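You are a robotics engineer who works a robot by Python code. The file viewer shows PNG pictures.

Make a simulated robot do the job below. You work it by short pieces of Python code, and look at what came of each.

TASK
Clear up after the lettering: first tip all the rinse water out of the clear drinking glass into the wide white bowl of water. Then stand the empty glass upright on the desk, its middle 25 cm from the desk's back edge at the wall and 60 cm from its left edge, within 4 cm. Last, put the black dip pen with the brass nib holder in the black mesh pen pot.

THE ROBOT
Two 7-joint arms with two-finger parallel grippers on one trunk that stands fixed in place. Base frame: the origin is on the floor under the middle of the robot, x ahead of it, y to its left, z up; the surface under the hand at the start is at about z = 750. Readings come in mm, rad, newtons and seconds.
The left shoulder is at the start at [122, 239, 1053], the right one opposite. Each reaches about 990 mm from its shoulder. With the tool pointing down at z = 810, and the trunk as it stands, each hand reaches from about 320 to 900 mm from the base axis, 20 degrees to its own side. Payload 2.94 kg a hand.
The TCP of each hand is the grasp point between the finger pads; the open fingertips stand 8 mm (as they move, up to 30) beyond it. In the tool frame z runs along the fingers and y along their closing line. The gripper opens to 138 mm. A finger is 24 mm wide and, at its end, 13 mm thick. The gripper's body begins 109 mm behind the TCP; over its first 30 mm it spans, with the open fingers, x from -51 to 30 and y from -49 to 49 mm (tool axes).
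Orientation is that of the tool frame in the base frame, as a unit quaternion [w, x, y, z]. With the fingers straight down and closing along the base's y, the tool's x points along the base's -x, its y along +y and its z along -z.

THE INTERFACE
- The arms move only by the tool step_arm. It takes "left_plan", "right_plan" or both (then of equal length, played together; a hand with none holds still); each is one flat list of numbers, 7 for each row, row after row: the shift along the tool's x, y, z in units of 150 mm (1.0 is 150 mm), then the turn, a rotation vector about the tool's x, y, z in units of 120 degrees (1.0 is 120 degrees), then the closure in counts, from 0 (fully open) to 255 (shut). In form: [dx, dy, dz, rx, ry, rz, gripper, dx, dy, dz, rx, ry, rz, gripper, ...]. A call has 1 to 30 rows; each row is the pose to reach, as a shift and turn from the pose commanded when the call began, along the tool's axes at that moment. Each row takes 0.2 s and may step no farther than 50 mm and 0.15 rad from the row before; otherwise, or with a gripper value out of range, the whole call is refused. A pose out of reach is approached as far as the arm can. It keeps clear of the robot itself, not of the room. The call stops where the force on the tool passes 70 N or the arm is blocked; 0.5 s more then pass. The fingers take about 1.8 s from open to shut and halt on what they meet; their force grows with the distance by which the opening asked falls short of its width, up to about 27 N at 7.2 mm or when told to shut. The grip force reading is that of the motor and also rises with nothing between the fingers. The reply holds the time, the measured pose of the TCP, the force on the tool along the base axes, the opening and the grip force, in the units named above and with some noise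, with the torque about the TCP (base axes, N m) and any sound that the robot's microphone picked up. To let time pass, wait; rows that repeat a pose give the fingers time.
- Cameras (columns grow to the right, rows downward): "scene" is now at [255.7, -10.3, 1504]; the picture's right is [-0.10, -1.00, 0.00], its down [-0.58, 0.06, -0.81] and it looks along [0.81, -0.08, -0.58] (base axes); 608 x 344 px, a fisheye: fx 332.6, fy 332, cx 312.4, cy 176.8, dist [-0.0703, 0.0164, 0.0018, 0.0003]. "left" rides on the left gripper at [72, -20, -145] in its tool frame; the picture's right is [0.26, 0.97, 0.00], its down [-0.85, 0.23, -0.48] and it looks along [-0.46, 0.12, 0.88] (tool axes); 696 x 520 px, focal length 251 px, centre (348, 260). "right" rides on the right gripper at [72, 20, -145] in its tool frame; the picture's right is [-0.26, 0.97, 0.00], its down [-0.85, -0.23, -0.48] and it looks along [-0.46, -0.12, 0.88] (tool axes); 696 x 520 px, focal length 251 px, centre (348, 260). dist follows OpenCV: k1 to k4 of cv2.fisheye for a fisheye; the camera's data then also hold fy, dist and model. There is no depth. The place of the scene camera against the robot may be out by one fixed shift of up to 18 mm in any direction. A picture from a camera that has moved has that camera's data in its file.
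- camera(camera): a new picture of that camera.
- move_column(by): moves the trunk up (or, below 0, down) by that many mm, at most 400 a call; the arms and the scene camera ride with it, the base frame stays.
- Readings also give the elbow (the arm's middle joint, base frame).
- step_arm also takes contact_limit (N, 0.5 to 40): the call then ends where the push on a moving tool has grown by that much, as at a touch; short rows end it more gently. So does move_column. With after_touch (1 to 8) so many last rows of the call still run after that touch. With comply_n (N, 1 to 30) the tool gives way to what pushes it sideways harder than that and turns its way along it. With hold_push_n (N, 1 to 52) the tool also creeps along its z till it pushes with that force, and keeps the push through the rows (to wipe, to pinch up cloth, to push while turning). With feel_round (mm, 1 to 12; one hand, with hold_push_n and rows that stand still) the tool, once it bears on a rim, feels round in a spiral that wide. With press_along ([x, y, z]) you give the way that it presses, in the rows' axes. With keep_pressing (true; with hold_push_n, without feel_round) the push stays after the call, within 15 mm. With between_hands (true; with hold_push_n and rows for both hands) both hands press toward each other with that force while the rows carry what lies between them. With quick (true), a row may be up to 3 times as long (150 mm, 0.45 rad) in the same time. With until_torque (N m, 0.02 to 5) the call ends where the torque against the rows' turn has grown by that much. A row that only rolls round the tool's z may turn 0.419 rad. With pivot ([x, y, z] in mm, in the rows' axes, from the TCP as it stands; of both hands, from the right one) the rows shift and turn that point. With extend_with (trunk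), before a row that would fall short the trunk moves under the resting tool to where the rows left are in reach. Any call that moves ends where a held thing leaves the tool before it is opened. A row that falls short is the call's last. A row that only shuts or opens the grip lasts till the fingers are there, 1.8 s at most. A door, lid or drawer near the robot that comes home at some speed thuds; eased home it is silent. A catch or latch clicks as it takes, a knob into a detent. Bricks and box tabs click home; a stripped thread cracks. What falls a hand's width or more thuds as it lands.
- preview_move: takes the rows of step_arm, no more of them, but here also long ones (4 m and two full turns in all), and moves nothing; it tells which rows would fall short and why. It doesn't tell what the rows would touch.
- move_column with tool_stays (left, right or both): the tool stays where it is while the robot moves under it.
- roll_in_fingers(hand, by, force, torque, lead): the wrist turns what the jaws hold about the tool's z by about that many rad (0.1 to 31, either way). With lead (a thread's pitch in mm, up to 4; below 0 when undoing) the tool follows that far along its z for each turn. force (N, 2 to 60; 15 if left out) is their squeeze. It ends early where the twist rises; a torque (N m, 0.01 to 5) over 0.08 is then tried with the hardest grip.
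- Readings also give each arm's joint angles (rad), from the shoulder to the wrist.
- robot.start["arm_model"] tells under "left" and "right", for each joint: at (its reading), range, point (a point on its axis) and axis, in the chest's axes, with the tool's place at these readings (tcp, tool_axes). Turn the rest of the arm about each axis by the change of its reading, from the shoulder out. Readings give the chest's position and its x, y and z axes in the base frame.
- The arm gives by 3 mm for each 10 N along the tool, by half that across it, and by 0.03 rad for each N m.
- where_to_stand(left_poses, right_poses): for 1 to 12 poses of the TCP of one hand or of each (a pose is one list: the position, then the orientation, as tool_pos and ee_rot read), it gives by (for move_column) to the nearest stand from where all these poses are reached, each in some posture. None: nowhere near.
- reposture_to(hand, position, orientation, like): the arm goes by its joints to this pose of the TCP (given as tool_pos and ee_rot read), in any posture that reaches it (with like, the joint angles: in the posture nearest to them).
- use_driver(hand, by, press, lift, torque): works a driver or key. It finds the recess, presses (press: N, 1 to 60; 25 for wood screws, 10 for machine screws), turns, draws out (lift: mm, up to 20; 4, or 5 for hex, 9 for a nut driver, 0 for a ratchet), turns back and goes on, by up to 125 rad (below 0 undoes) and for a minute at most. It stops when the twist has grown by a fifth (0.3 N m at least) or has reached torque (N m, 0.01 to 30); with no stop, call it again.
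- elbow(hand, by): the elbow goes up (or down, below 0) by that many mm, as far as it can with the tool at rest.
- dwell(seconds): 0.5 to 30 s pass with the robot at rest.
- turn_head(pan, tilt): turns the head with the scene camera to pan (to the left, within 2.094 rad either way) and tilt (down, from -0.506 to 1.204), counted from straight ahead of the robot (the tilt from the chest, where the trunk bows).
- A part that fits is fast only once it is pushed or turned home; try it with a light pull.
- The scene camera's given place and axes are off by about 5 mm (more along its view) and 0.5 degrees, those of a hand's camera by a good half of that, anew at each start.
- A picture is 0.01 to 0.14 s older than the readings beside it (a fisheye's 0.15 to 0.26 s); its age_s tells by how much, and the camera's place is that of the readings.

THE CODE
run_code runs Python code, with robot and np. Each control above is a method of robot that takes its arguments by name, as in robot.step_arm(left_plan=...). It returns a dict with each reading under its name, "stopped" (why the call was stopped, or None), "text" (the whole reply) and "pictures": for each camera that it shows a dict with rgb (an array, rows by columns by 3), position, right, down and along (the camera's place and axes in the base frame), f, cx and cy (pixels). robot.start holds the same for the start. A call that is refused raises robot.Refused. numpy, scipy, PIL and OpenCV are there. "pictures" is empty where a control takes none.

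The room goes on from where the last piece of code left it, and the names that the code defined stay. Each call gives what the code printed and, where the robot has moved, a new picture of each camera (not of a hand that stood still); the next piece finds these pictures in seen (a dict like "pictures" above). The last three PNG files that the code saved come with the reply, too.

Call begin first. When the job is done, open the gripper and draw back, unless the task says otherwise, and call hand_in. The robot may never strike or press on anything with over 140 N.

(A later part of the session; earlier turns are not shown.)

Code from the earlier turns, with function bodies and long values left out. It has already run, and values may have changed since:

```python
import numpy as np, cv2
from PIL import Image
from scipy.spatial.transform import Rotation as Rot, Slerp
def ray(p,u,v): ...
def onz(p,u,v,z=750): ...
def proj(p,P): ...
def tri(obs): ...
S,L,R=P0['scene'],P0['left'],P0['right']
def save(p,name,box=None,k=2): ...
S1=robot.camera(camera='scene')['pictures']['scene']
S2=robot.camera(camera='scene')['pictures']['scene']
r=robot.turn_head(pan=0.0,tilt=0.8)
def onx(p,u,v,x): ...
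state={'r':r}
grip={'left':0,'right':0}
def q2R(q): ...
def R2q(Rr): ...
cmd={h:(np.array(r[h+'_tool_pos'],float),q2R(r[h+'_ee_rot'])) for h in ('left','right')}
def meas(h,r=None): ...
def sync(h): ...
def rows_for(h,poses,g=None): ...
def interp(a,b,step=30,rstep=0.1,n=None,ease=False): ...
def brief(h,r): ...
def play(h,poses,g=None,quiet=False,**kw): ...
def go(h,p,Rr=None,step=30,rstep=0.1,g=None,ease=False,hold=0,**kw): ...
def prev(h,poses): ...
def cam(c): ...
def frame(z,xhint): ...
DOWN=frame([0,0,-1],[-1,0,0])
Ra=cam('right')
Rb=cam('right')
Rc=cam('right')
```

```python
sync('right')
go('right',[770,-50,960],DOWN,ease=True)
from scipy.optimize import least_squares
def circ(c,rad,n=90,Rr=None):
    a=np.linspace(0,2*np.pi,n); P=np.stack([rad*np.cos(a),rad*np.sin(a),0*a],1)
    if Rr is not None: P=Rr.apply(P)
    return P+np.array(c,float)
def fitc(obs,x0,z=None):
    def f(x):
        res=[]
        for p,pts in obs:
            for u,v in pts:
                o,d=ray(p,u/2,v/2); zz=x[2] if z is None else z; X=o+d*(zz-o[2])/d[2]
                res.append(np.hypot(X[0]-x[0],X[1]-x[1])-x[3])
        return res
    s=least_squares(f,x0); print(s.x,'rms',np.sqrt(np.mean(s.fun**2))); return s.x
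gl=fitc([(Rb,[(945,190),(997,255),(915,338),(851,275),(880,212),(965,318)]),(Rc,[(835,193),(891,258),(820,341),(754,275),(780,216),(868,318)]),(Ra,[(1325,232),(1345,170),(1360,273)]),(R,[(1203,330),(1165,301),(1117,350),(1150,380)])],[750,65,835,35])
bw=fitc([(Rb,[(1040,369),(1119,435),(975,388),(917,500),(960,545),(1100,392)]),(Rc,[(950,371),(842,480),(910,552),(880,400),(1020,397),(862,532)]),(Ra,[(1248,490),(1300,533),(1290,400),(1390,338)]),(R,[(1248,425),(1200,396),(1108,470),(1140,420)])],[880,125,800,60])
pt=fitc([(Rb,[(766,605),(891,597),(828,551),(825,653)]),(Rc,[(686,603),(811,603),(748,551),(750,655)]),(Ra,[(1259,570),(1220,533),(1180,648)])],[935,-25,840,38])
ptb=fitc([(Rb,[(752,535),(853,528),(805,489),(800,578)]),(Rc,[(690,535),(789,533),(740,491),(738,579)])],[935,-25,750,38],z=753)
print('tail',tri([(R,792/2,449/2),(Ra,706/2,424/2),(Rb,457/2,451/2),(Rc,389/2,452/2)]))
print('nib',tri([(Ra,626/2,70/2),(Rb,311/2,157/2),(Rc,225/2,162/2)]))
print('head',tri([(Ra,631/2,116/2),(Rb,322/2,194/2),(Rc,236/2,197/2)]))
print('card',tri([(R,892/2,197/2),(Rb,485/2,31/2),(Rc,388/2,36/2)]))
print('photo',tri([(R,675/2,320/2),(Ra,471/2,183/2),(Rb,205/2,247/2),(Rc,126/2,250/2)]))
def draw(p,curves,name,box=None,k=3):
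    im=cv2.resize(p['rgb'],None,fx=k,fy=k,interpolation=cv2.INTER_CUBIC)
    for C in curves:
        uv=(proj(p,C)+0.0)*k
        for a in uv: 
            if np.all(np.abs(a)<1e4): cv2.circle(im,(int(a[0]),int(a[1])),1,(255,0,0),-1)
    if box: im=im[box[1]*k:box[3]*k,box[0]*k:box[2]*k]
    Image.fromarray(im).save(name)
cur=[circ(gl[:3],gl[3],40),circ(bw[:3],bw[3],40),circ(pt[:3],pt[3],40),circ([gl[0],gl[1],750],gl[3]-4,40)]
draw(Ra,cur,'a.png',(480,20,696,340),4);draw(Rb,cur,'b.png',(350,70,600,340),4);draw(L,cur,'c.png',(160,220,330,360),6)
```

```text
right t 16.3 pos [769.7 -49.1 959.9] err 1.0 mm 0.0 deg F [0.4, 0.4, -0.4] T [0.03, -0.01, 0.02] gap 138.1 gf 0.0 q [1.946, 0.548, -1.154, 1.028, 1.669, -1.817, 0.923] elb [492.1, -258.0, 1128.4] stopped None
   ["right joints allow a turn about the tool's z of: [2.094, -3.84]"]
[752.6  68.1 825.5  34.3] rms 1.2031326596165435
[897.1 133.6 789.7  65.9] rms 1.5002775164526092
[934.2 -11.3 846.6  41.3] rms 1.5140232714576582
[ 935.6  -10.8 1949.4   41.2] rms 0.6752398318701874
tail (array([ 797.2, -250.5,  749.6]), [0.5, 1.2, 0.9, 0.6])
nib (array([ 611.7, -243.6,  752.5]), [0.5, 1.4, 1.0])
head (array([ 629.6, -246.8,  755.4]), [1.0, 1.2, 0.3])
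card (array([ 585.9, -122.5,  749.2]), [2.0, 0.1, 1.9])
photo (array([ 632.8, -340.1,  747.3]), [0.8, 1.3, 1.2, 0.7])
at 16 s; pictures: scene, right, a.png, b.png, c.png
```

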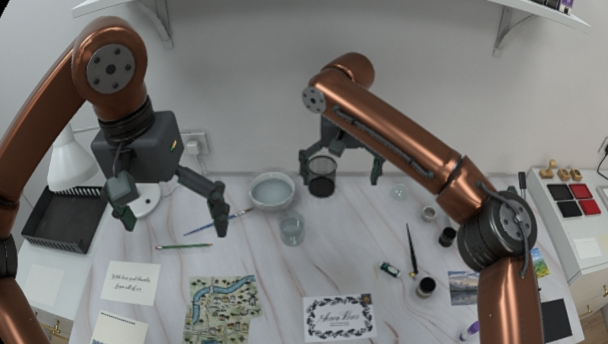

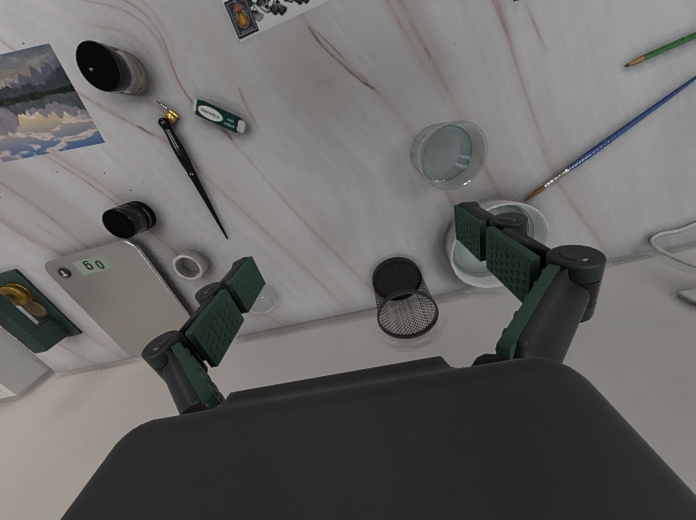

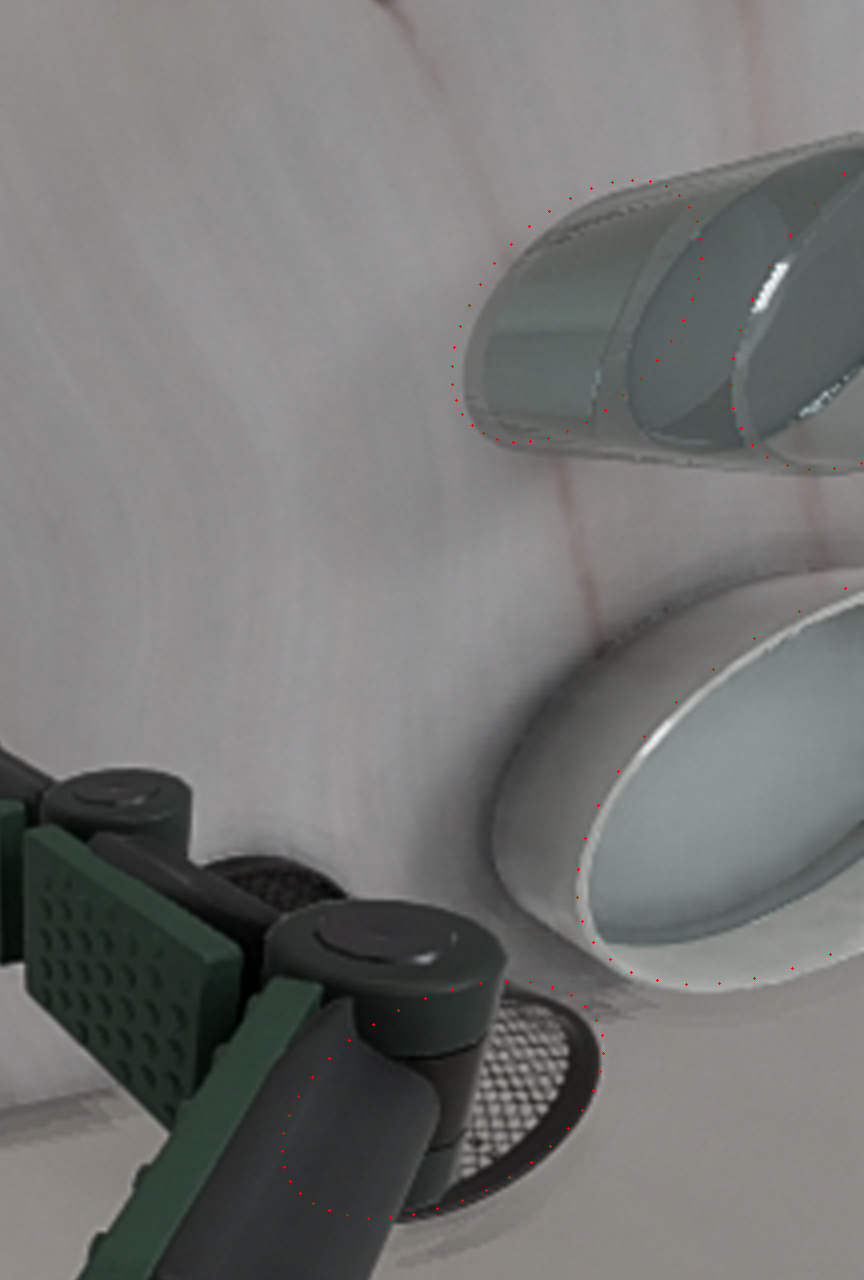

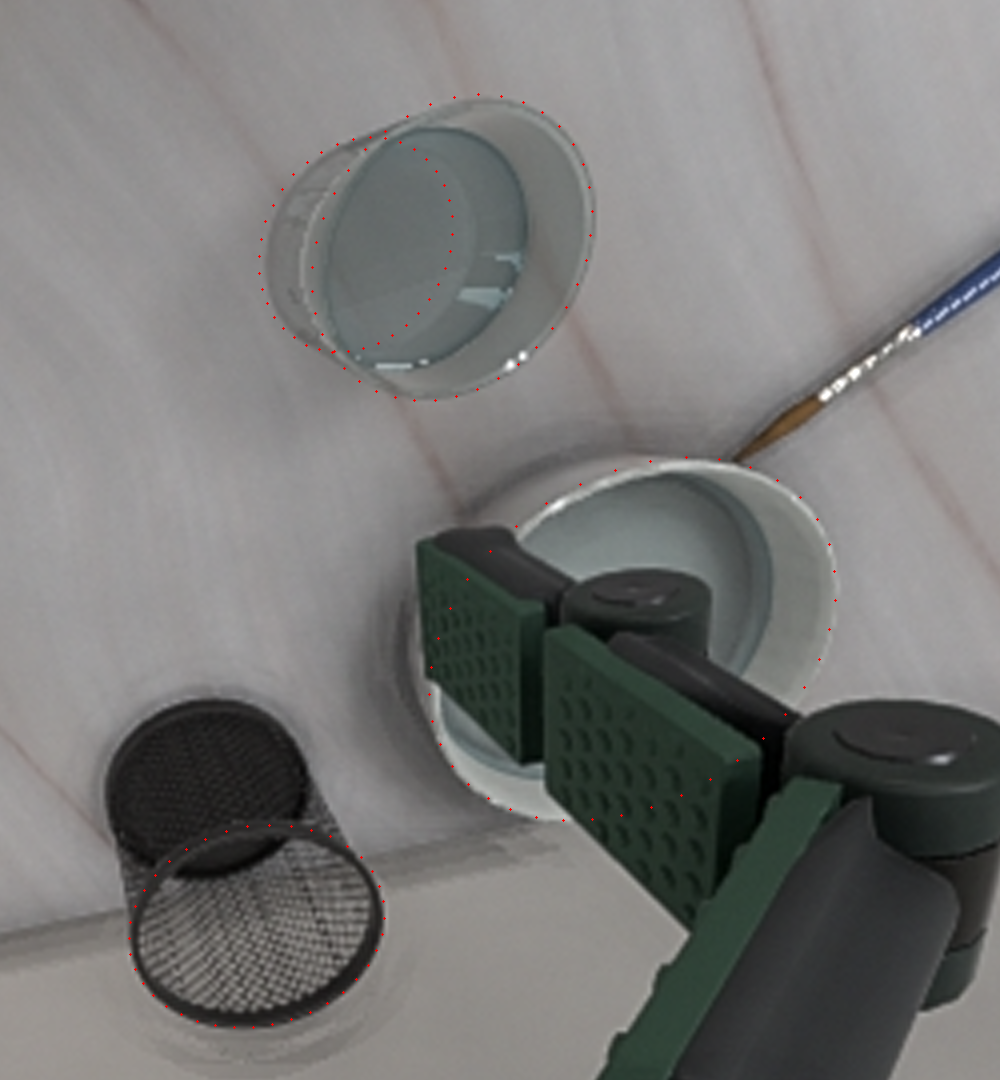

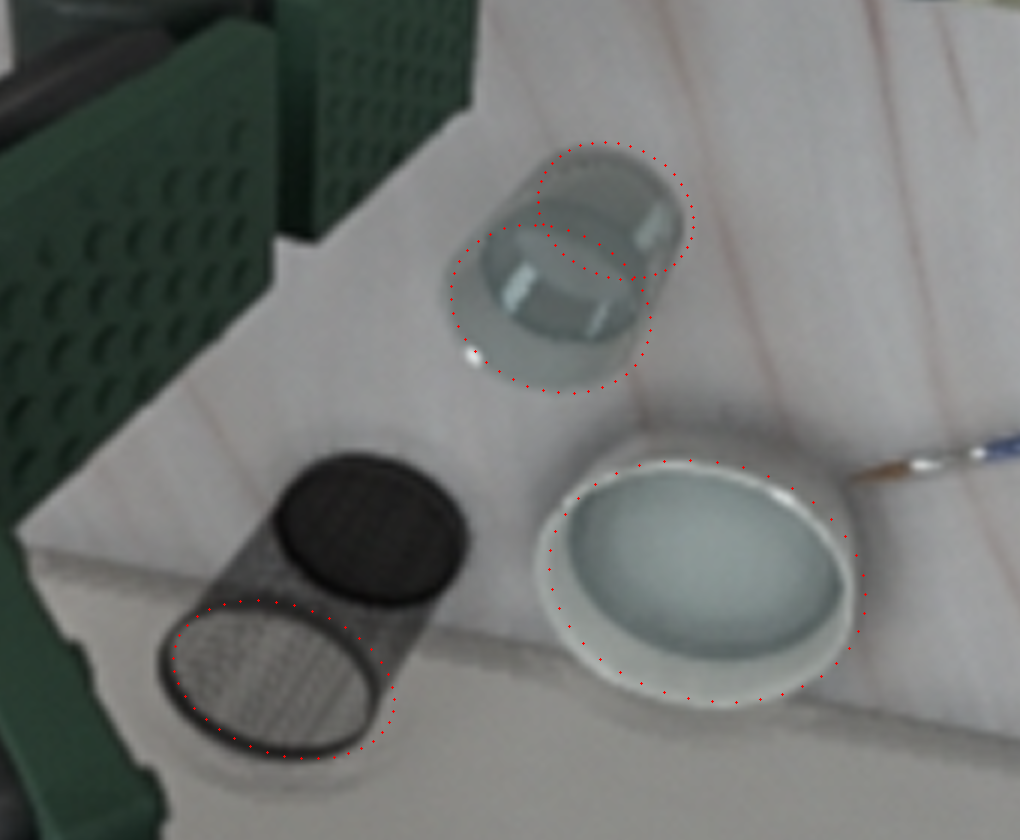

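```python
psi,th=np.radians(15),np.radians(22)
zt=np.array([np.cos(psi)*np.cos(th),np.sin(psi)*np.cos(th),-np.sin(th)])
G=frame(zt,[0,0,1])
def Rz(a): return Rot.from_euler('z',a,degrees=True)
gp=np.array([752.6,68,790.])
path=[([620,-60,960],DOWN),([620,-60,960],Rz(60)*DOWN),([620,-60,960],Rz(120)*DOWN)]
mid=Rz(150)*DOWN
path+=[([620,-60,960],mid)]
path+=interp((np.array([620,-60,960.]),mid),(gp-130*zt+[0,0,60],G),n=4)
path+=[(gp-130*zt,G),(gp,G),(gp+[0,0,80],G),([880,200,880],G),([880,195,870],G*Rz(60)),([880,190,870],G*Rz(110)),([900,170,880],G*Rz(145))]
prev('right',path)
```

```text
right hand would fall short: row 7, 8, 9, 10, 11, 12, 13, 14 (row 7: the arm would meet the robot's body; short by 2.0 mm and 0.489 rad; another posture of the arm reaches the last pose; with extend_with the robot looks for a place from which the rows are in reach)
at 16 s; pictures: scene
```

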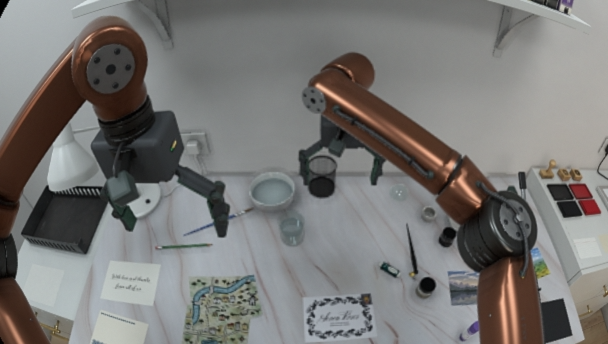

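```python
AM=robot.start['arm_model']
def fk(h,q,r=None):
    r=r or state['r']; m=AM[h]
    Rt=np.eye(3);t=np.zeros(3);pts=[]
    for i in range(7):
        p=np.array(m['point'][i]);a=np.array(m['axis'][i]);a=a/np.linalg.norm(a)
        pts.append(Rt@p+t)
        Ri=Rot.from_rotvec(a*(q[i]-m['at'][i])).as_matrix()
        t=Rt@(p-Ri@p)+t; Rt=Rt@Ri
    C=np.array(r['chest axes']).T; c=np.array(r['chest position'])
    return C@(Rt@np.array(m['tcp'])+t)+c, Rot.from_matrix(C@Rt@np.array(m['tool_axes']).T), np.array([C@p+c for p in pts])
q=state['r']['right_joint angles']; p_,R_,pts=fk('right',q); print(p_,R2q(R_),pts)
def ik(h,p,Rr,q0,w=3.0,lim=True):
    lo,hi=np.array(AM[h]['range']).T
    def f(q):
        a,b,_=fk(h,q); return np.r_[a-p,300*(b.inv()*Rr).as_rotvec(),w*(q-q0)]
    s=least_squares(f,np.clip(q0,lo+1e-3,hi-1e-3),bounds=(lo,hi) if lim else (-np.inf,np.inf))
    return s.x,np.linalg.norm(s.fun[:6])
def sim(h,path,q0=None,lim=False):
    q=np.array(state['r'][h+'_joint angles'] if q0 is None else q0); cur=fk(h,q)[:2]
    for p,Rr in path:
        for a,b in interp(cur,(p,Rr),60,0.25): q,e=ik(h,a,b,q,lim=lim)
        cur=(np.array(p,float),Rr)
        print(np.array(p),' '.join('%.2f'%x for x in q),'e %.1f'%e,'elb',fk(h,q)[2][3])
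    return q
sim('right',path)
```

```text
[769.6 -49.5 959.2] [-0.0006682083626608972, -0.0006908054290681538, 0.9999994724072875, -0.000362588734067727] [[  98.6 -175.4 1023.8]
 [ 124.7 -240.5 1047.3]
 [ 233.7 -255.1 1070.4]
 [ 490.9 -257.8 1129.5]
 [ 580.3 -191.8 1159.3]
 [ 769.9  -49.3 1216.2]
 [ 769.8  -49.3 1161.2]]
[620 -60 960] 1.87 0.85 -1.07 1.78 1.84 -1.79 1.39 e 0.0 elb [ 465.9 -372.8 1132.7]
[620 -60 960] 1.81 0.83 -0.99 1.78 1.80 -1.85 0.36 e 0.0 elb [ 471.3 -369.7 1113.5]
[620 -60 960] 1.77 0.80 -0.92 1.78 1.77 -1.91 -0.67 e 0.0 elb [ 475.7 -365.6 1096.3]
[620 -60 960] 1.75 0.78 -0.89 1.78 1.75 -1.94 -1.19 e 0.0 elb [ 477.6 -363.3 1088.5]
[624.  -35.8 944.7] 1.72 0.79 -0.96 2.02 1.47 -1.84 -1.23 e 0.0 elb [ 477.5 -366.6 1079.1]
[628.1 -11.6 929.3] 1.69 0.78 -1.10 2.22 1.10 -1.76 -1.26 e 0.0 elb [ 478.2 -368.2 1063. ]
[632.1  12.6 914. ] 1.65 0.77 -1.30 2.33 0.64 -1.69 -1.30 e 0.0 elb [ 478.6 -368.9 1039.5]
[636.2  36.8 898.7] 1.59 0.76 -1.54 2.33 0.13 -1.59 -1.35 e 0.0 elb [ 476.5 -371.4 1010.9]
[636.2  36.8 838.7] 1.50 0.72 -1.63 2.26 -0.01 -1.55 -1.31 e 0.0 elb [ 472.2 -369.6  973.6]
[752.6  68.  790. ] 1.50 0.62 -1.63 1.83 -0.01 -1.22 -1.30 e 0.0 elb [ 479.8 -336.3  960.2]
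[752.6  68.  870. ] 1.62 0.68 -1.56 1.93 0.15 -1.27 -1.38 e 0.0 elb [ 485.5 -343.1 1009.6]
[880 200 880] 1.74 0.26 -1.56 1.17 0.33 -0.94 -1.50 e 0.0 elb [ 494.  -178.9 1009.7]
[880 195 870] 1.52 0.18 -1.20 1.13 0.12 -0.99 -0.74 e 0.0 elb [ 477.4 -173.6  930.6]
[880 190 870] 1.38 0.06 -0.91 1.10 -0.05 -1.01 -0.11 e 0.0 elb [ 452.6 -151.3  880.2]
[900 170 880] 1.33 -0.01 -0.69 1.05 -0.13 -0.96 0.31 e 0.0 elb [ 439.8 -134.6  865.5]
at 16 s; pictures: none, as the robot has not moved
```

```python
def mk(psid,thd,back=110):
    psi,th=np.radians(psid),np.radians(thd)
    zt=np.array([np.cos(psi)*np.cos(th),np.sin(psi)*np.cos(th),-np.sin(th)])
    G=frame(zt,[0,0,1]); p0=np.array([690,-80,960.])
    path=[(p0,DOWN),(p0,Rz(75)*DOWN)]
    mid=Rz(150)*DOWN
    path+=[(p0,mid)]
    path+=interp((p0,mid),(gp-back*zt+[0,0,70],G),n=4)
    path+=[(gp-back*zt,G),(gp,G),(gp+[0,0,80],G),([860,190,880],G),([860,185,870],G*Rz(60)),([860,180,870],G*Rz(110)),([880,160,880],G*Rz(145))]
    return zt,G,path
for a in (25,35,45):
    zt,G,path=mk(a,22); print(a); prev('right',path)
zt,G,path=mk(35,22); sim('right',path)
```

```text
25
right hand would fall short: row 6, 7, 8, 9, 10, 11, 12 (row 6: the arm would meet the robot's body; short by 2.0 mm and 0.297 rad; another posture of the arm reaches the last pose; with extend_with the robot looks for a place from which the rows are in reach)
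35
right hand would fall short: row 6, 7, 8, 9, 10, 11, 12 (row 6: the arm would meet the robot's body; short by 1.0 mm and 0.175 rad; another posture of the arm reaches the last pose; with extend_with the robot looks for a place from which the rows are in reach)
45
right hand would fall short: row 5, 6, 7, 12 (row 5: joint 3, 5, 7 at its end (1 is at the shoulder); short by 2.0 mm and 0.593 rad; another posture of the arm reaches the last pose; with extend_with the robot looks for a place from which the rows are in reach)
[690. -80. 960.] 1.87 0.79 -1.10 1.53 1.77 -1.81 1.18 e 0.0 elb [ 474.3 -352.4 1127.6]
[690. -80. 960.] 1.83 0.77 -1.03 1.53 1.72 -1.86 -0.12 e 0.0 elb [ 478.  -350.4 1113.2]
[690. -80. 960.] 1.80 0.76 -0.98 1.53 1.69 -1.90 -1.42 e 0.0 elb [ 480.8 -347.8 1101.6]
[684.8 -57.6 945.3] 1.72 0.84 -0.99 1.88 1.44 -1.72 -1.49 e 0.0 elb [ 470.5 -384.3 1081.1]
[679.5 -35.2 930.6] 1.61 0.91 -1.04 2.14 1.09 -1.53 -1.57 e 0.0 elb [ 457.5 -416.7 1050.6]
[674.3 -12.9 915.9] 1.45 0.95 -1.12 2.29 0.65 -1.31 -1.69 e 0.0 elb [ 438.6 -446.5 1005.7]
[669.1   9.5 901.2] 1.25 0.98 -1.18 2.29 0.18 -0.99 -1.83 e 0.0 elb [ 409.4 -472.1  949.5]
[669.1   9.5 831.2] 1.11 0.92 -1.22 2.21 -0.01 -0.92 -1.81 e 0.0 elb [ 392.  -469.5  899.4]
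[752.6  68.  790. ] 1.18 0.70 -1.25 1.83 -0.01 -0.77 -1.83 e 0.0 elb [ 427.5 -396.9  875.8]
[752.6  68.  870. ] 1.32 0.77 -1.23 1.94 0.18 -0.86 -1.87 e 0.0 elb [ 447.1 -403.4  931. ]
[860 190 880] 1.52 0.41 -1.27 1.34 0.31 -0.68 -1.95 e 0.0 elb [ 489.9 -254.6  952.5]
[860 185 870] 1.29 0.23 -0.86 1.33 0.26 -0.80 -1.35 e 0.0 elb [ 456.6 -219.9  863.9]
[860 180 870] 1.17 0.02 -0.53 1.32 0.18 -0.89 -0.83 e 0.0 elb [ 419.7 -165.3  818.4]
[880 160 880] 1.17 -0.10 -0.29 1.27 0.16 -0.93 -0.47 e 0.0 elb [ 407.3 -129.3  817.9]
at 16 s; pictures: scene
```

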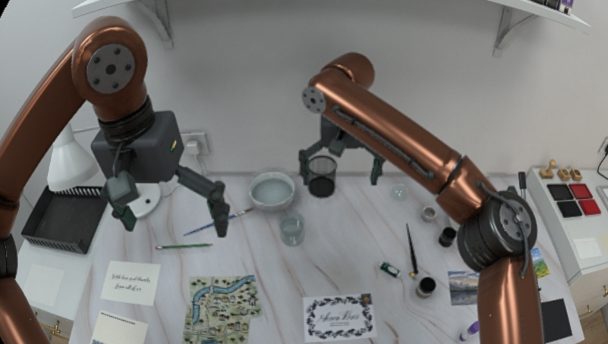

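```python
def rows_for(h,poses,g=None):
    p0,R0=cmd[h]; out=[]; last=np.zeros(3)
    for i,(p,Rr) in enumerate(poses):
        gg=grip[h] if g is None else (g[i] if hasattr(g,'__len__') else g)
        rv=(R0.inv()*Rr).as_rotvec(); n=np.linalg.norm(rv)
        if n>1e-6:
            alt=rv*(1-2*np.pi/n)
            if np.linalg.norm(alt-last)<np.linalg.norm(rv-last): rv=alt
        last=rv
        out+=list(R0.inv().apply(np.array(p)-p0)/150)+list(rv/np.radians(120))+[gg]
    return [float(a) for a in out]
for a in (15,25,35):
    zt,G,path=mk(a,22); print(a); prev('right',path)
```

```text
15
every row is in reach
25
every row is in reach
35
every row is in reach
at 16 s; pictures: scene
```

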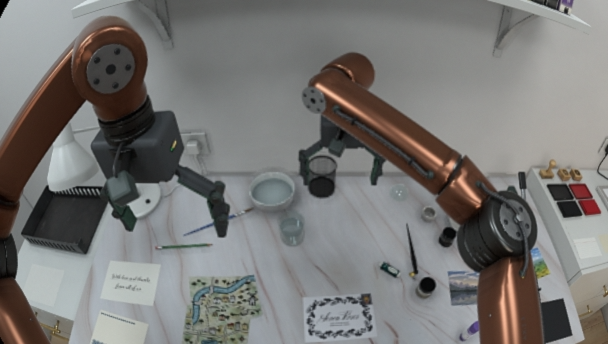

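```python
zt,G,path=mk(25,22)
p0=np.array([690,-80,960.])
go('right',p0,Rz(75)*DOWN,rstep=0.13)
go('right',p0,Rz(150)*DOWN,rstep=0.13)
ps=interp(cmd['right'],(gp-110*zt+[0,0,80],G),rstep=0.1)
n=len(ps)
play('right',ps[:n//2])
play('right',ps[n//2:])
Rd=cam('right'); draw(Rd,cur,'a.png',None,2)
```

```text
right t 19.6 pos [690.2 -78.3 960.9] err 1.9 mm 0.2 deg F [0.5, -0.4, 0.1] T [-0.01, 0.05, 0.04] gap 138.1 gf 0.0 q [1.88, 0.798, -1.108, 1.527, 1.77, -1.81, -0.129] elb [472.0, -352.6, 1130.8] stopped None
   ["right joints allow a turn about the tool's z of: [3.142, -2.793]"]
right t 22.4 pos [690.3 -80.2 958.9] err 1.2 mm 0.1 deg F [0.7, -0.2, -0.9] T [0.02, 0.04, 0.03] gap 138.1 gf 0.0 q [1.922, 0.813, -1.168, 1.527, 1.808, -1.773, -1.443] elb [472.0, -353.2, 1137.3] stopped None
   ["right joints allow a turn about the tool's z of: [4.538, -1.571]"]
right t 24.4 pos [677.5 -31.3 935.9] err 2.0 mm 0.3 deg F [0.3, -0.1, 0.0] T [0.0, 0.03, 0.0] gap 138.1 gf 0.1 q [1.822, 0.923, -1.237, 2.108, 1.213, -1.487, -1.407] elb [458.8, -401.2, 1110.2] stopped None
   ["right joints allow a turn about the tool's z of: [4.712, -1.571]"]
right t 26.7 pos [661.1  25.2 910.6] err 1.2 mm 0.2 deg F [-0.1, 0.1, 0.0] T [-0.04, 0.06, -0.01] gap 138.1 gf 0.0 q [1.578, 0.935, -1.503, 2.313, 0.131, -1.239, -1.463] elb [452.1, -429.9, 1027.8] stopped None
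   ["right joints allow a turn about the tool's z of: [4.189, -2.618]"]
at 27 s; pictures: scene, right, a.png
```

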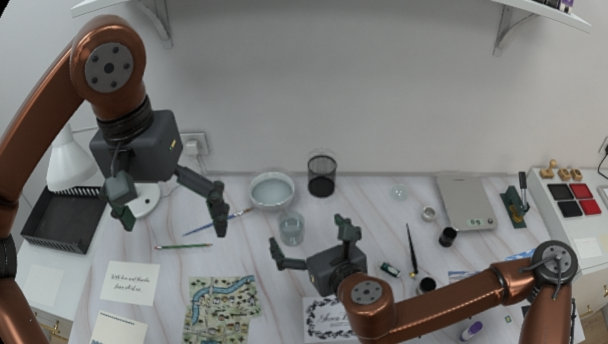

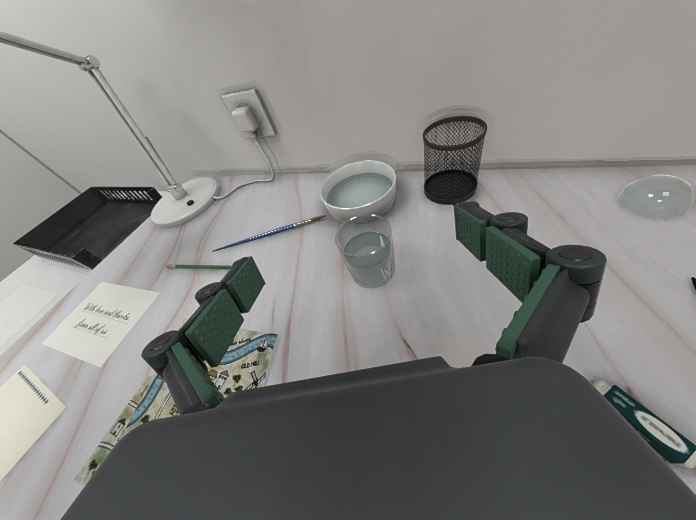

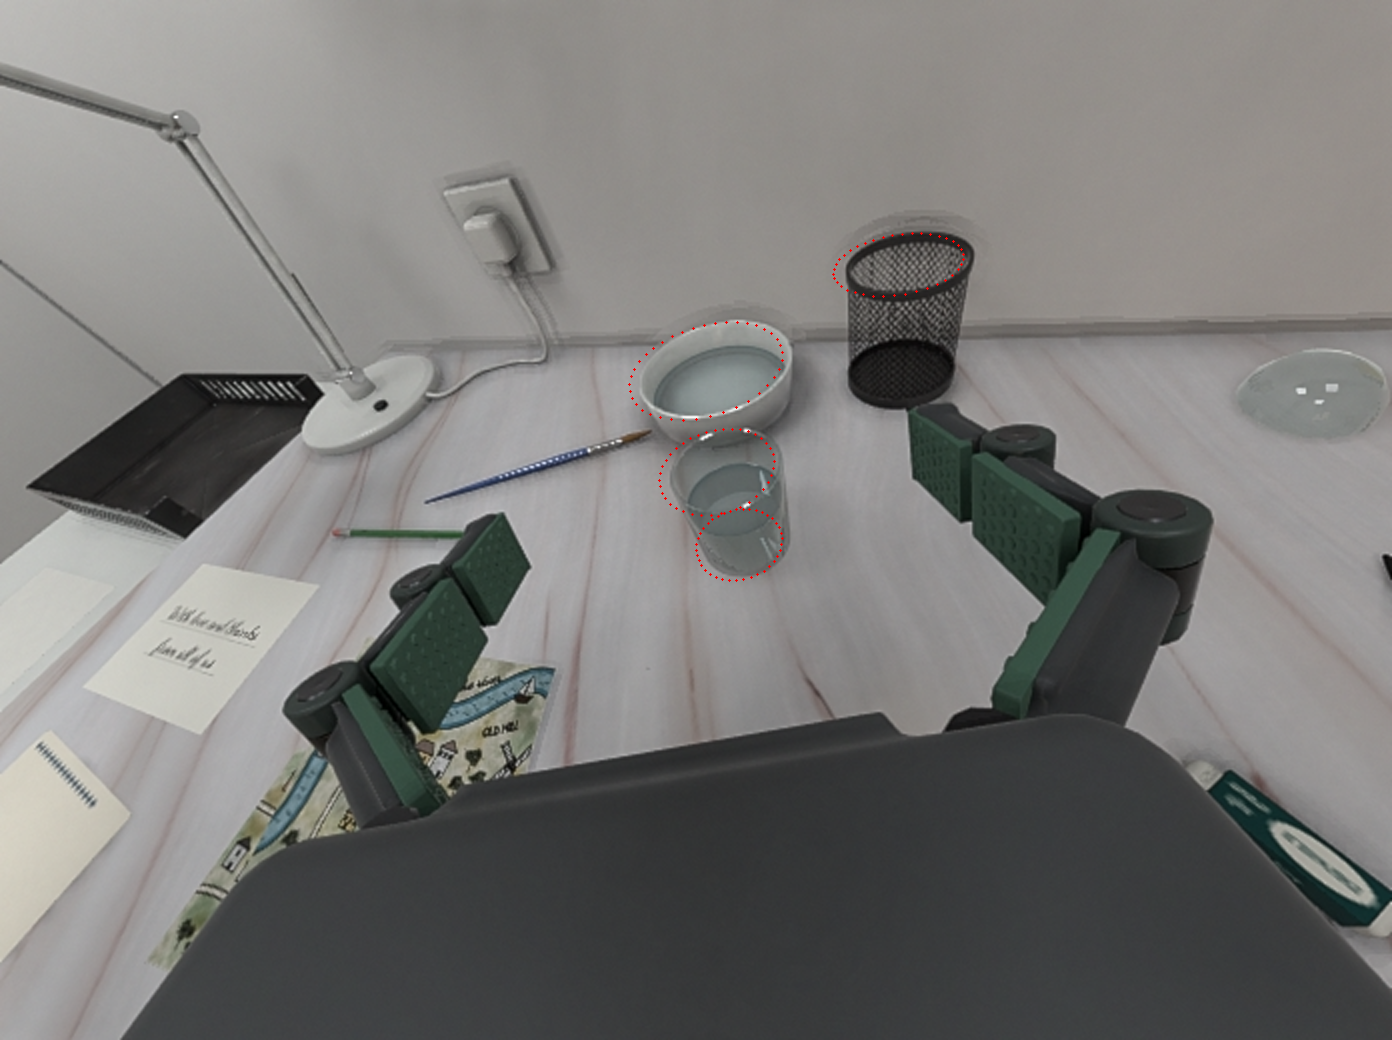

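```python
go('right',gp-100*zt+[0,0,10],G,ease=True,step=20)
Re=cam('right'); draw(Re,cur,'a.png',None,2)
```

```text
right t 28.3 pos [670.9  29.9 836.9] err 2.6 mm 0.2 deg F [-0.5, 0.0, 0.0] T [0.01, -0.01, 0.04] gap 138.1 gf 0.0 q [1.449, 0.867, -1.566, 2.199, -0.054, -1.187, -1.426] elb [451.1, -421.5, 976.4] stopped None
   ["right joints allow a turn about the tool's z of: [3.84, -2.618]"]
at 28 s; pictures: scene, right, a.png
```

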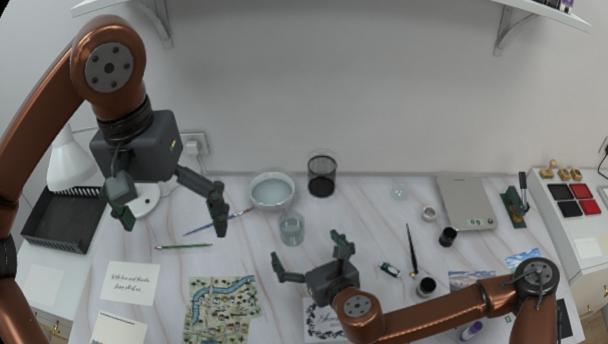

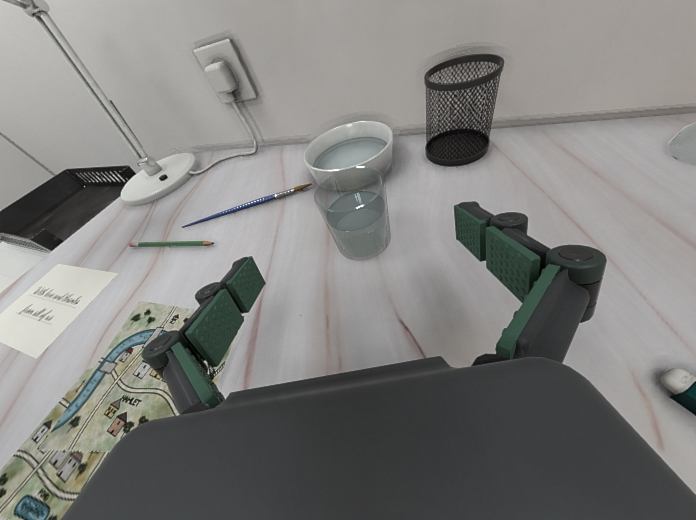

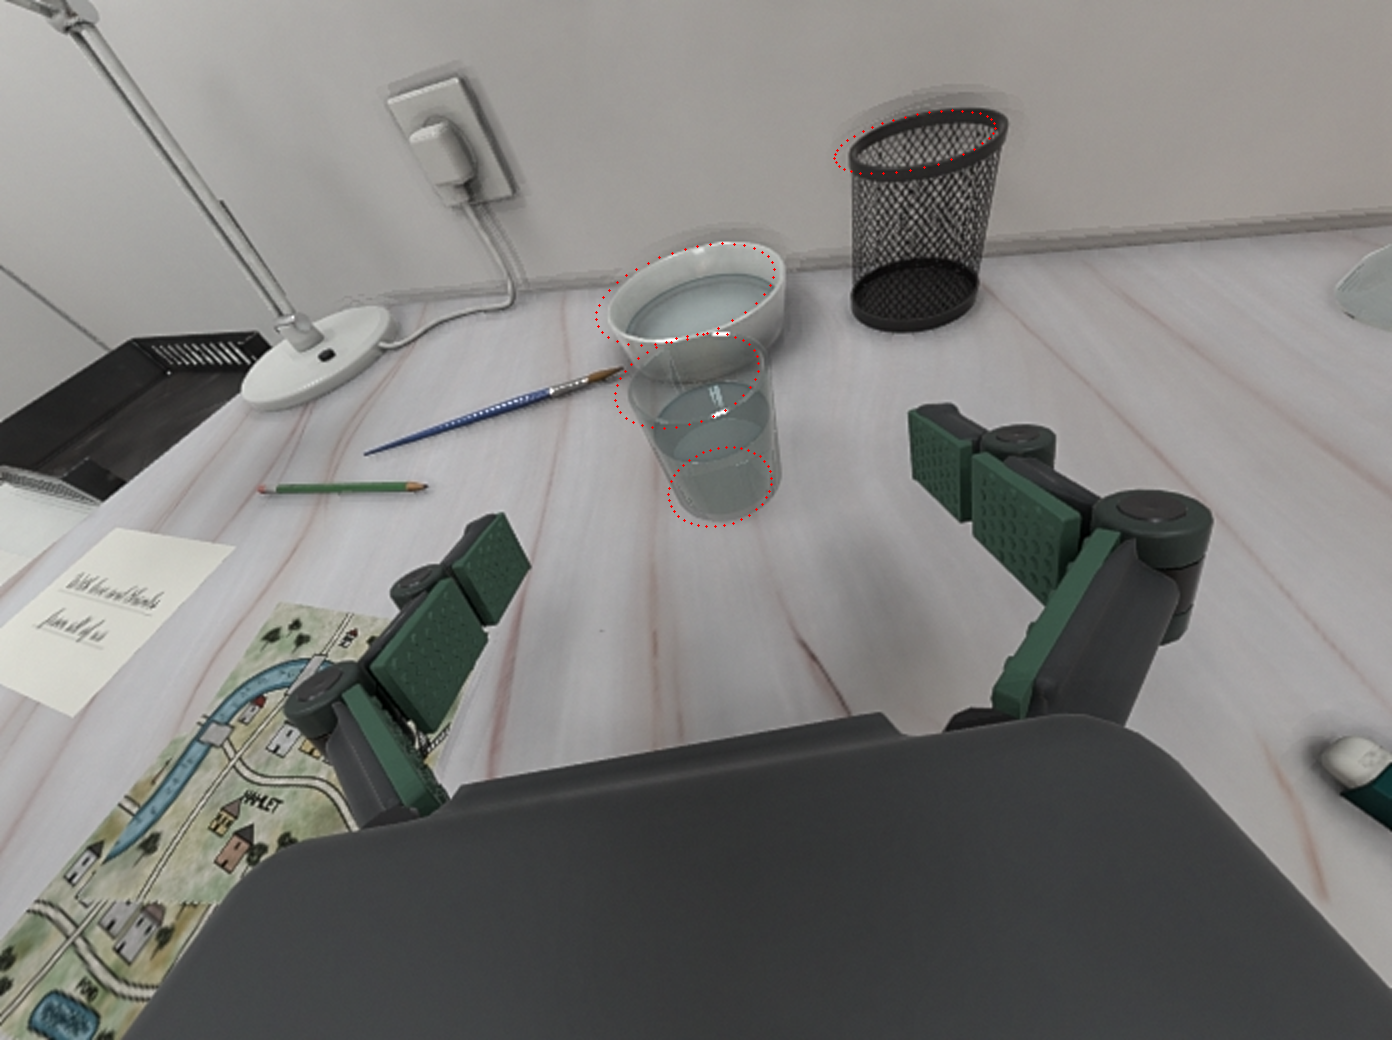

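```python
def adj(p,x):
    p=dict(p); M=np.stack([p['right'],p['down'],p['along']],1)
    p['position']=np.array(p['position'])+M@x[:3]
    M=M@Rot.from_rotvec(x[3:6]/1000).as_matrix()
    p['right'],p['down'],p['along']=M.T; return p
V={'R':R,'Ra':Ra,'Rb':Rb,'Rc':Rc,'Rd':Rd,'Re':Re,'L':L,'S':S,'S1':S1}
PT={
'pencil':([716,278,753],0,dict(R=(1361,230),Rb=(1280,84),Rc=(1183,89),L=(708,532),Re=(429,486),S1=(426,380))),
'btail':([760,380,752],0,dict(Rc=(1367,84),Rd=(426,502),L=(776,566),Re=(364,454),S1=(367,365))),
'c1':([600,600,750],1,dict(Rd=(203,564),L=(985,532),Re=(116,528),S1=(219,425))),
'c2':([600,430,750],1,dict(Rd=(319,584),L=(843,504),Re=(235,546),S1=(322,425))),
'c3':([500,430,750],1,dict(Rd=(198,735),L=(884,399),Re=(72,717),S1=(307,509))),
'map':([620,180,750],1,dict(Rd=(555,668),L=(618,443),R=(1236,159),S1=(510,437))),
'sw':([830,520,765],0,dict(Rd=(380,405),L=(855,662),Re=(326,355),S1=(296,300))),
'tail':([797,-250,752],0,dict(R=(792,449),Ra=(706,424),Rb=(457,451),Rc=(389,452),L=(232,477),S=(768,563),S1=(815,339))),
'nib':([611,-243,752],0,dict(Ra=(626,70),Rb=(311,157),Rc=(225,162))),
'head':([630,-247,755],0,dict(Ra=(631,116),Rb=(322,194),Rc=(236,197))),
'card':([586,-122,750],1,dict(R=(892,197),Rb=(485,31),Rc=(388,36),S1=(745,476))),
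'photo':([633,-340,750],1,dict(R=(675,320),Ra=(471,183),Rb=(205,247),Rc=(126,250),L=(104,302),S1=(896,437))),
'card2':([470,-132,750],1,dict(L=(323,177),R=(870,36),S1=(753,566))),
'card3':([576,37,750],1,dict(L=(510,353),R=(1087,131),S1=(607,481))),
}
CI={'glass':(gl,dict(Rb=[(945,190),(997,255),(915,338),(851,275),(880,212),(965,318)],Rc=[(835,193),(891,258),(820,341),(754,275),(780,216),(868,318)],Ra=[(1325,232),(1345,170),(1360,273)],Rd=[(670,478),(782,462),(735,429)],Re=[(627,398),(767,360),(718,332)])),
'bowl':(bw,dict(Rb=[(1040,369),(1119,435),(975,388),(917,500),(960,545),(1100,392)],Rc=[(950,371),(842,480),(910,552),(880,400),(1020,397),(862,532)],Ra=[(1248,490),(1300,533),(1290,400),(1390,338)],Rd=[(639,385),(794,355),(738,320),(690,421)],Re=[(608,314),(786,266),(735,241),(660,345)])),
'pot':(pt,dict(Rb=[(766,605),(891,597),(828,551),(825,653)],Rc=[(686,603),(811,603),(748,551),(750,655)],Rd=[(846,272),(974,254),(925,231),(890,299)],Re=[(849,156),(1008,124),(960,107),(890,179)]))}
def camx(n,x): return x[0:6] if n[0]=='R' else x[6:12] if n[0]=='L' else x[12:18]
def resid(x,verbose=False):
    W={n:adj(p,camx(n,x)) for n,p in V.items()}; res=list(x[0:12]/np.array([2.5,2.5,3,4,4,4]*2))+list(x[12:18]/np.array([10,10,10,8,8,8])); i=19
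    res.append((x[18]-750)/3)
    for k,(X0,flat,ob) in PT.items():
        X=x[i:i+3];i+=3
        if flat: res.append((X[2]-x[18])/0.3)
        for n,uv in ob.items():
            e=(proj(W[n],X)[0]-np.array(uv)/2)/0.6; res+=list(e)
            if verbose and np.linalg.norm(e)>2.5: print(k,n,e*0.6)
    for k,(X0,ob) in CI.items():
        X=x[i:i+4];i+=4
        for n,uvs in ob.items():
            C=proj(W[n],circ(X[:3],X[3],360))
            for uv in uvs:
                d=np.linalg.norm(C-np.array(uv)/2,axis=1); j=min(max(d.argmin(),1),358); t=C[j+1]-C[j-1]; t/=np.linalg.norm(t); dd=np.array(uv)/2-C[j]
                res.append((t[0]*dd[1]-t[1]*dd[0])/0.8)
    return np.array(res)
x0=np.r_[np.zeros(18),750,np.concatenate([v[0] for v in PT.values()]),np.concatenate([v[0] for v in CI.values()])].astype(float)
sol=least_squares(resid,x0,loss='soft_l1',max_nfev=25); x=sol.x; resid(x,True)
print('rms',np.sqrt(np.mean(sol.fun**2)),'R',x[:6],'L',x[6:12],'S',x[12:18],'desk z',x[18]); i=19
E={}
for k in PT: E[k]=x[i:i+3];i+=3
for k in CI: E[k]=x[i:i+4];i+=4
print(E)
CAL={'right':x[:6],'left':x[6:12],'scene':x[12:18]}
W={n:adj(p,camx(n,x)) for n,p in V.items()}; zd=x[18]
print('left edge',[onz(W[n],u/2,v/2,zd) for n,u,v in [('L',1217,271),('L',1147,383),('L',1040,540),('Rd',190,537),('Rd',300,433),('Re',105,502),('Re',238,395)]])
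print('back edge',[onz(W[n],u/2,v/2,zd) for n,u,v in [('Re',1100,250),('Re',1380,226),('Re',560,290),('Rd',1100,335),('Rd',600,347),('Ra',800,628),('Rb',650,622)]])
```

```text
map L [ 2.  -2.5]
map S1 [-1.5  1.2]
nib Rb [1.2 2.1]
head Ra [-0.2 -1.5]
head Rb [0.7 1.4]
card Rc [-0.1 -1.7]
card S1 [-1.8 -0.2]
photo Rb [0.9 1.3]
rms 1.1027060278290033 R [-1.3  0.9 -2.8 -1.4 -7.2 -3.1] L [ 0.5  0.   3.   0.5  0.3 -1.9] S [-17.3  -8.    0.6   6.    3.5  -3.8] desk z 751.604308581155
{'pencil': array([721.1, 283.2, 753.3]), 'btail': array([745.1, 378.4, 752.5]), 'c1': array([635.4, 604.1, 751.5]), 'c2': array([645.5, 426.1, 751.6]), 'c3': array([518.3, 419.2, 751.7]), 'map': array([633.6, 162. , 751.7]), 'sw': array([851.1, 525.6, 773.3]), 'tail': array([ 795.9, -255.2,  752.4]), 'nib': array([ 611.3, -247.2,  757.8]), 'head': array([ 628.9, -250.1,  761.3]), 'card': array([ 584.6, -127.1,  751.6]), 'photo': array([ 631.5, -344.9,  751.6]), 'card2': array([ 469.1, -134. ,  751.6]), 'card3': array([577.9,  36.1, 751.6]), 'glass': array([752.3,  65.9, 824.8,  34.1]), 'bowl': array([896.4, 129.3, 790.6,  65.9]), 'pot': array([935.5, -14.8, 844.8,  41.7])}
left edge [array([327.2, 665.7, 751.6]), array([432.5, 672.5, 751.6]), array([626.8, 674.7, 751.6]), array([657.9, 664.2, 751.6]), array([818.3, 666.6, 751.6]), array([656.7, 667.8, 751.6]), array([812.2, 666.2, 751.6])]
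back edge [array([ 982.1, -127. ,  751.6]), array([ 984.5, -256.4,  751.6]), array([986.2, 322.8, 751.6]), array([ 986.4, -154.7,  751.6]), array([984.6, 307. , 751.6]), array([ 989. , -223.5,  751.6]), array([ 991.8, -164.4,  751.6])]
at 28 s; pictures: none, as the robot has not moved
```

```python
def cam(c): return adj(robot.camera(camera=c)['pictures'][c],CAL[c])
gl,bw,pt=E['glass'],E['bowl'],E['pot']
gp=np.array([gl[0],gl[1],791.])
go('right',gp,G,step=12,ease=True,contact_limit=8)
go('right',gp,G,g=80,hold=2)
r=robot.dwell(seconds=1.0); state['r']=r; brief('right',r); F0=np.array(r['right_wrist_force']);T0=np.array(r['right_torque'])
Rf=cam('right')
cur=[circ(gl[:3],gl[3],40),circ(bw[:3],bw[3],40),circ(pt[:3],pt[3],40),circ([gl[0],gl[1],751],28,40)]
draw(Rf,cur,'a.png',None,2)
```

```text
right t 33.1 pos [754.1  66.3 790.7] err 1.9 mm 0.2 deg F [0.0, 1.2, -0.9] T [0.0, 0.0, 0.0] gap 138.1 gf 0.0 q [1.45, 0.721, -1.571, 1.85, -0.065, -0.984, -1.407] elb [470.6, -378.1, 952.2] stopped None
   ["right joints allow a turn about the tool's z of: [3.665, -2.618]"]
right t 34.4 pos [754.3  66.7 790.2] err 2.3 mm 0.2 deg F [-0.4, 0.0, 0.1] T [0.0, 0.04, 0.02] gap 94.4 gf 0.1 q [1.449, 0.721, -1.571, 1.848, -0.065, -0.984, -1.407] elb [468.0, -371.3, 953.7] stopped None
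   ["right joints allow a turn about the tool's z of: [3.665, -2.618]"]
right t 35.4 pos [754.3  66.6 790.2] err 2.3 mm 0.2 deg F [0.8, -0.4, 0.1] T [-0.01, -0.03, 0.03] gap 94.4 gf 0.0 q [1.449, 0.721, -1.571, 1.848, -0.065, -0.984, -1.407] elb [468.0, -371.3, 953.7] stopped None
at 35 s; pictures: scene, right, a.png
```

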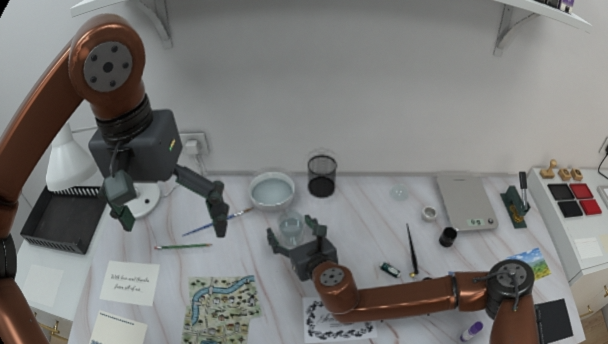

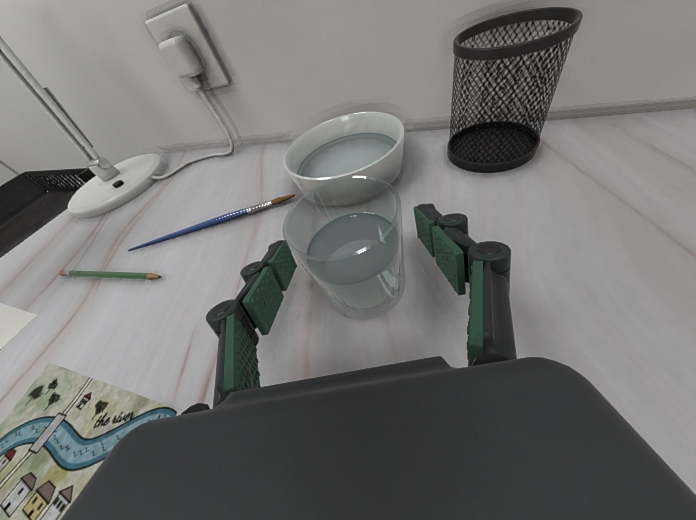

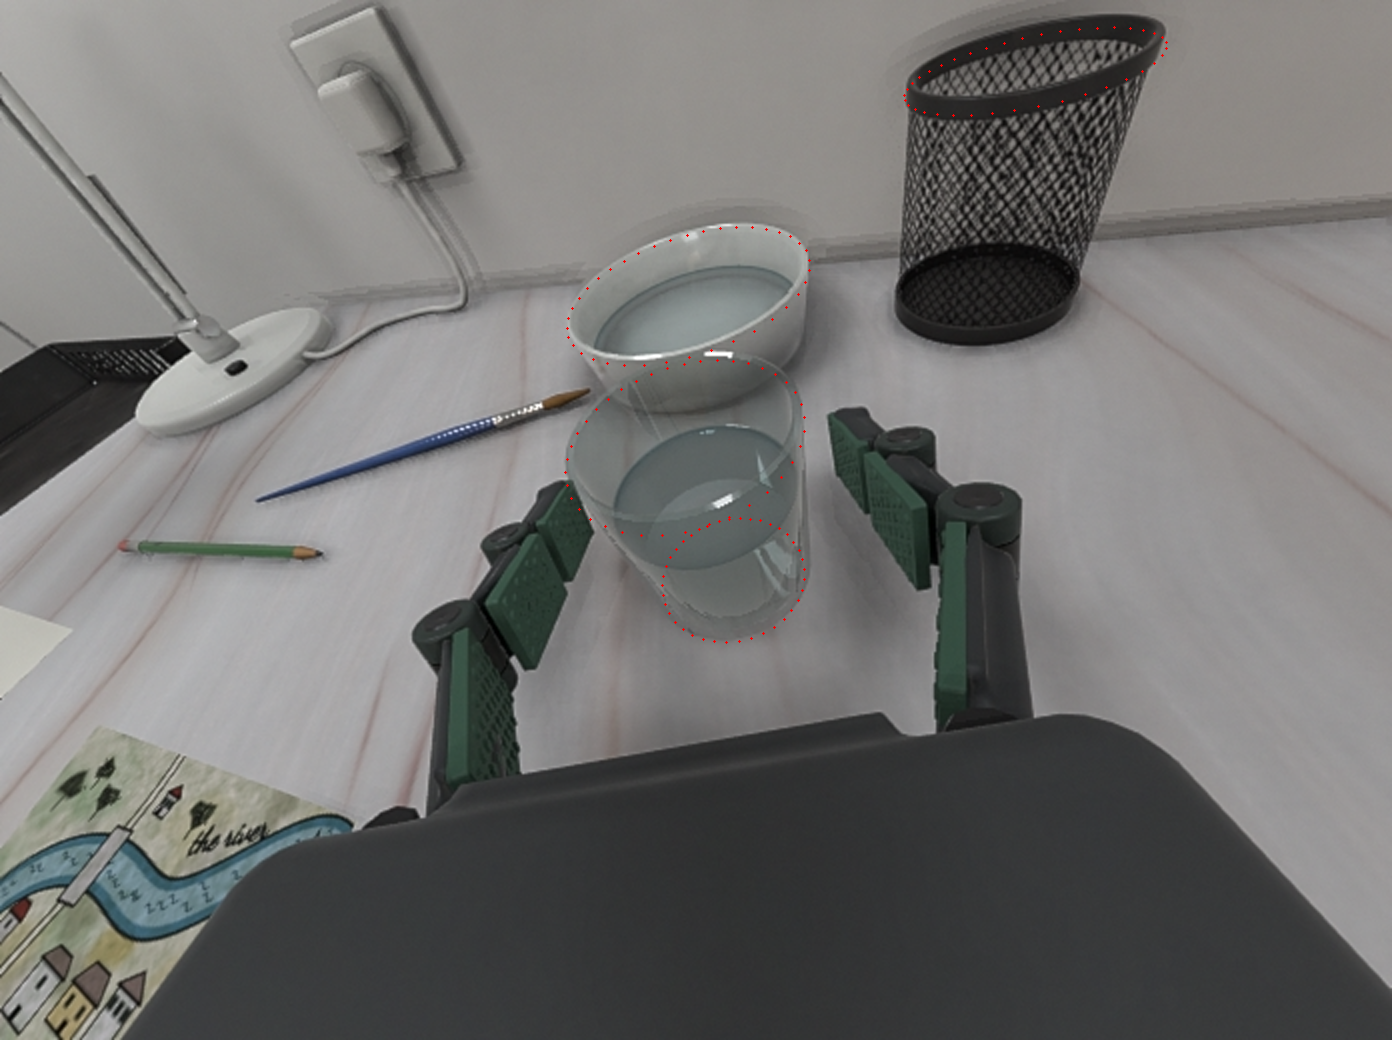

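```python
def intool(p,u,v,axis,val,h='right',pose=None):
    P,Rr=pose or meas(h); o,d=ray(p,u,v); o=Rr.inv().apply(o-P); d=Rr.inv().apply(d)
    return o+d*(val-o[axis])/d[axis]
for uv in [(828,414),(836,470),(864,452),(866,512),(869,454),(915,503),(918,588)]: print('R',uv,intool(Rf,uv[0]/2,uv[1]/2,1,47.2))
for uv in [(570,482),(593,530),(548,530),(572,580),(538,535),(566,587),(497,610),(533,668)]: print('L',uv,intool(Rf,uv[0]/2,uv[1]/2,1,-47.2))
for uv in [(905,436),(980,495),(1020,503),(935,440)]: print('knuckle',uv,intool(Rf,uv[0]/2,uv[1]/2,0,14))
for uv in [(505,535),(448,615),(413,632),(481,545)]: print('knuckle',uv,intool(Rf,uv[0]/2,uv[1]/2,0,14))
print('water',fitc([(Rf,[(617,500),(720,425),(795,480),(690,568),(650,450),(770,440)]),(W['Re'],[(652,425),(769,405),(735,382),(690,462)]),(W['Rb'],[(862,280),(963,250),(915,203),(900,324)]),(W['Rc'],[(760,275),(869,255),(822,208),(805,327)])],[752,66,795,29]))
```

```text
R (828, 414) [13.1 47.2 24.1]
R (836, 470) [-9.3 47.2 25. ]
R (864, 452) [ 16.1  47.2 -21.1]
R (866, 512) [ -6.2  47.2 -14.7]
R (869, 454) [ 17.5  47.2 -26.1]
R (915, 503) [ 19.2  47.2 -58.1]
R (918, 588) [ -4.1  47.2 -56. ]
L (570, 482) [ 15.2 -47.2  15.8]
L (593, 530) [ -6.7 -47.2  18.2]
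L (548, 530) [ 13.5 -47.2 -16.3]
L (572, 580) [ -5.8 -47.2 -16.1]
L (538, 535) [ 16.  -47.2 -23.5]
L (566, 587) [ -4.3 -47.2 -21.9]
L (497, 610) [ 15.6 -47.2 -57.3]
L (533, 668) [ -4.  -47.2 -56.5]
knuckle (905, 436) [ 14.   60.9 -12.5]
knuckle (980, 495) [ 14.   62.6 -52.1]
knuckle (1020, 503) [ 14.   67.4 -58.4]
knuckle (935, 440) [ 14.   66.2 -19.9]
knuckle (505, 535) [ 14.  -62.4 -13.4]
knuckle (448, 615) [ 14.  -63.1 -52.2]
knuckle (413, 632) [ 14.  -70.5 -56.3]
knuckle (481, 545) [ 14.  -69.4 -16.4]
[752.8  66.6 800.3  29.4] rms 1.3064629982901175
water [752.8  66.6 800.3  29.4]
at 35 s; pictures: none, as the robot has not moved
```

```python
gs=[95,108,118,124,129,134,139,144,150,156,162,168,168,168]
r=play('right',[cmd['right']]*len(gs),g=gs)
Pg,Rg=meas('right')
r=go('right',gp+[0,0,20],G,step=5,ease=True,hold=4)
Rg1=cam('right')
# glass frame in tool coordinates
gR=Rg.inv(); gBase=Rg.inv().apply(np.array([gl[0],gl[1],751.])-Pg); gH=74.; gr=34.
def glass_curves(pose=None):
    P,Rr=pose or meas('right'); b=P+Rr.apply(gBase); Q=Rr*gR
    return [circ(b,28,40,Q),circ(b+Q.apply([0,0,gH]),gr,40,Q)]
draw(Rg1,glass_curves()+cur[1:3],'a.png',(200,60,560,380),3)
```

```text
right t 39.5 pos [754.   66.8 790.8] err 2.0 mm 0.3 deg F [-1.7, -0.5, 1.1] T [-0.02, -0.06, 0.0] gap 63.2 gf 23.3 q [1.447, 0.719, -1.571, 1.847, -0.072, -0.988, -1.407] elb [468.0, -371.3, 953.7] stopped None
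   ["right joints allow a turn about the tool's z of: [3.665, -2.618]"]
right t 41.6 pos [753.4  66.8 809.5] err 2.1 mm 0.4 deg F [-1.1, -0.3, 1.1] T [-0.06, -0.01, -0.09] gap 65.0 gf 25.0 q [1.477, 0.737, -1.56, 1.88, -0.03, -1.0, -1.426] elb [471.4, -377.5, 963.4] stopped None
   ["right joints allow a turn about the tool's z of: [3.665, -2.618]"]
at 42 s; pictures: scene, right, a.png
```

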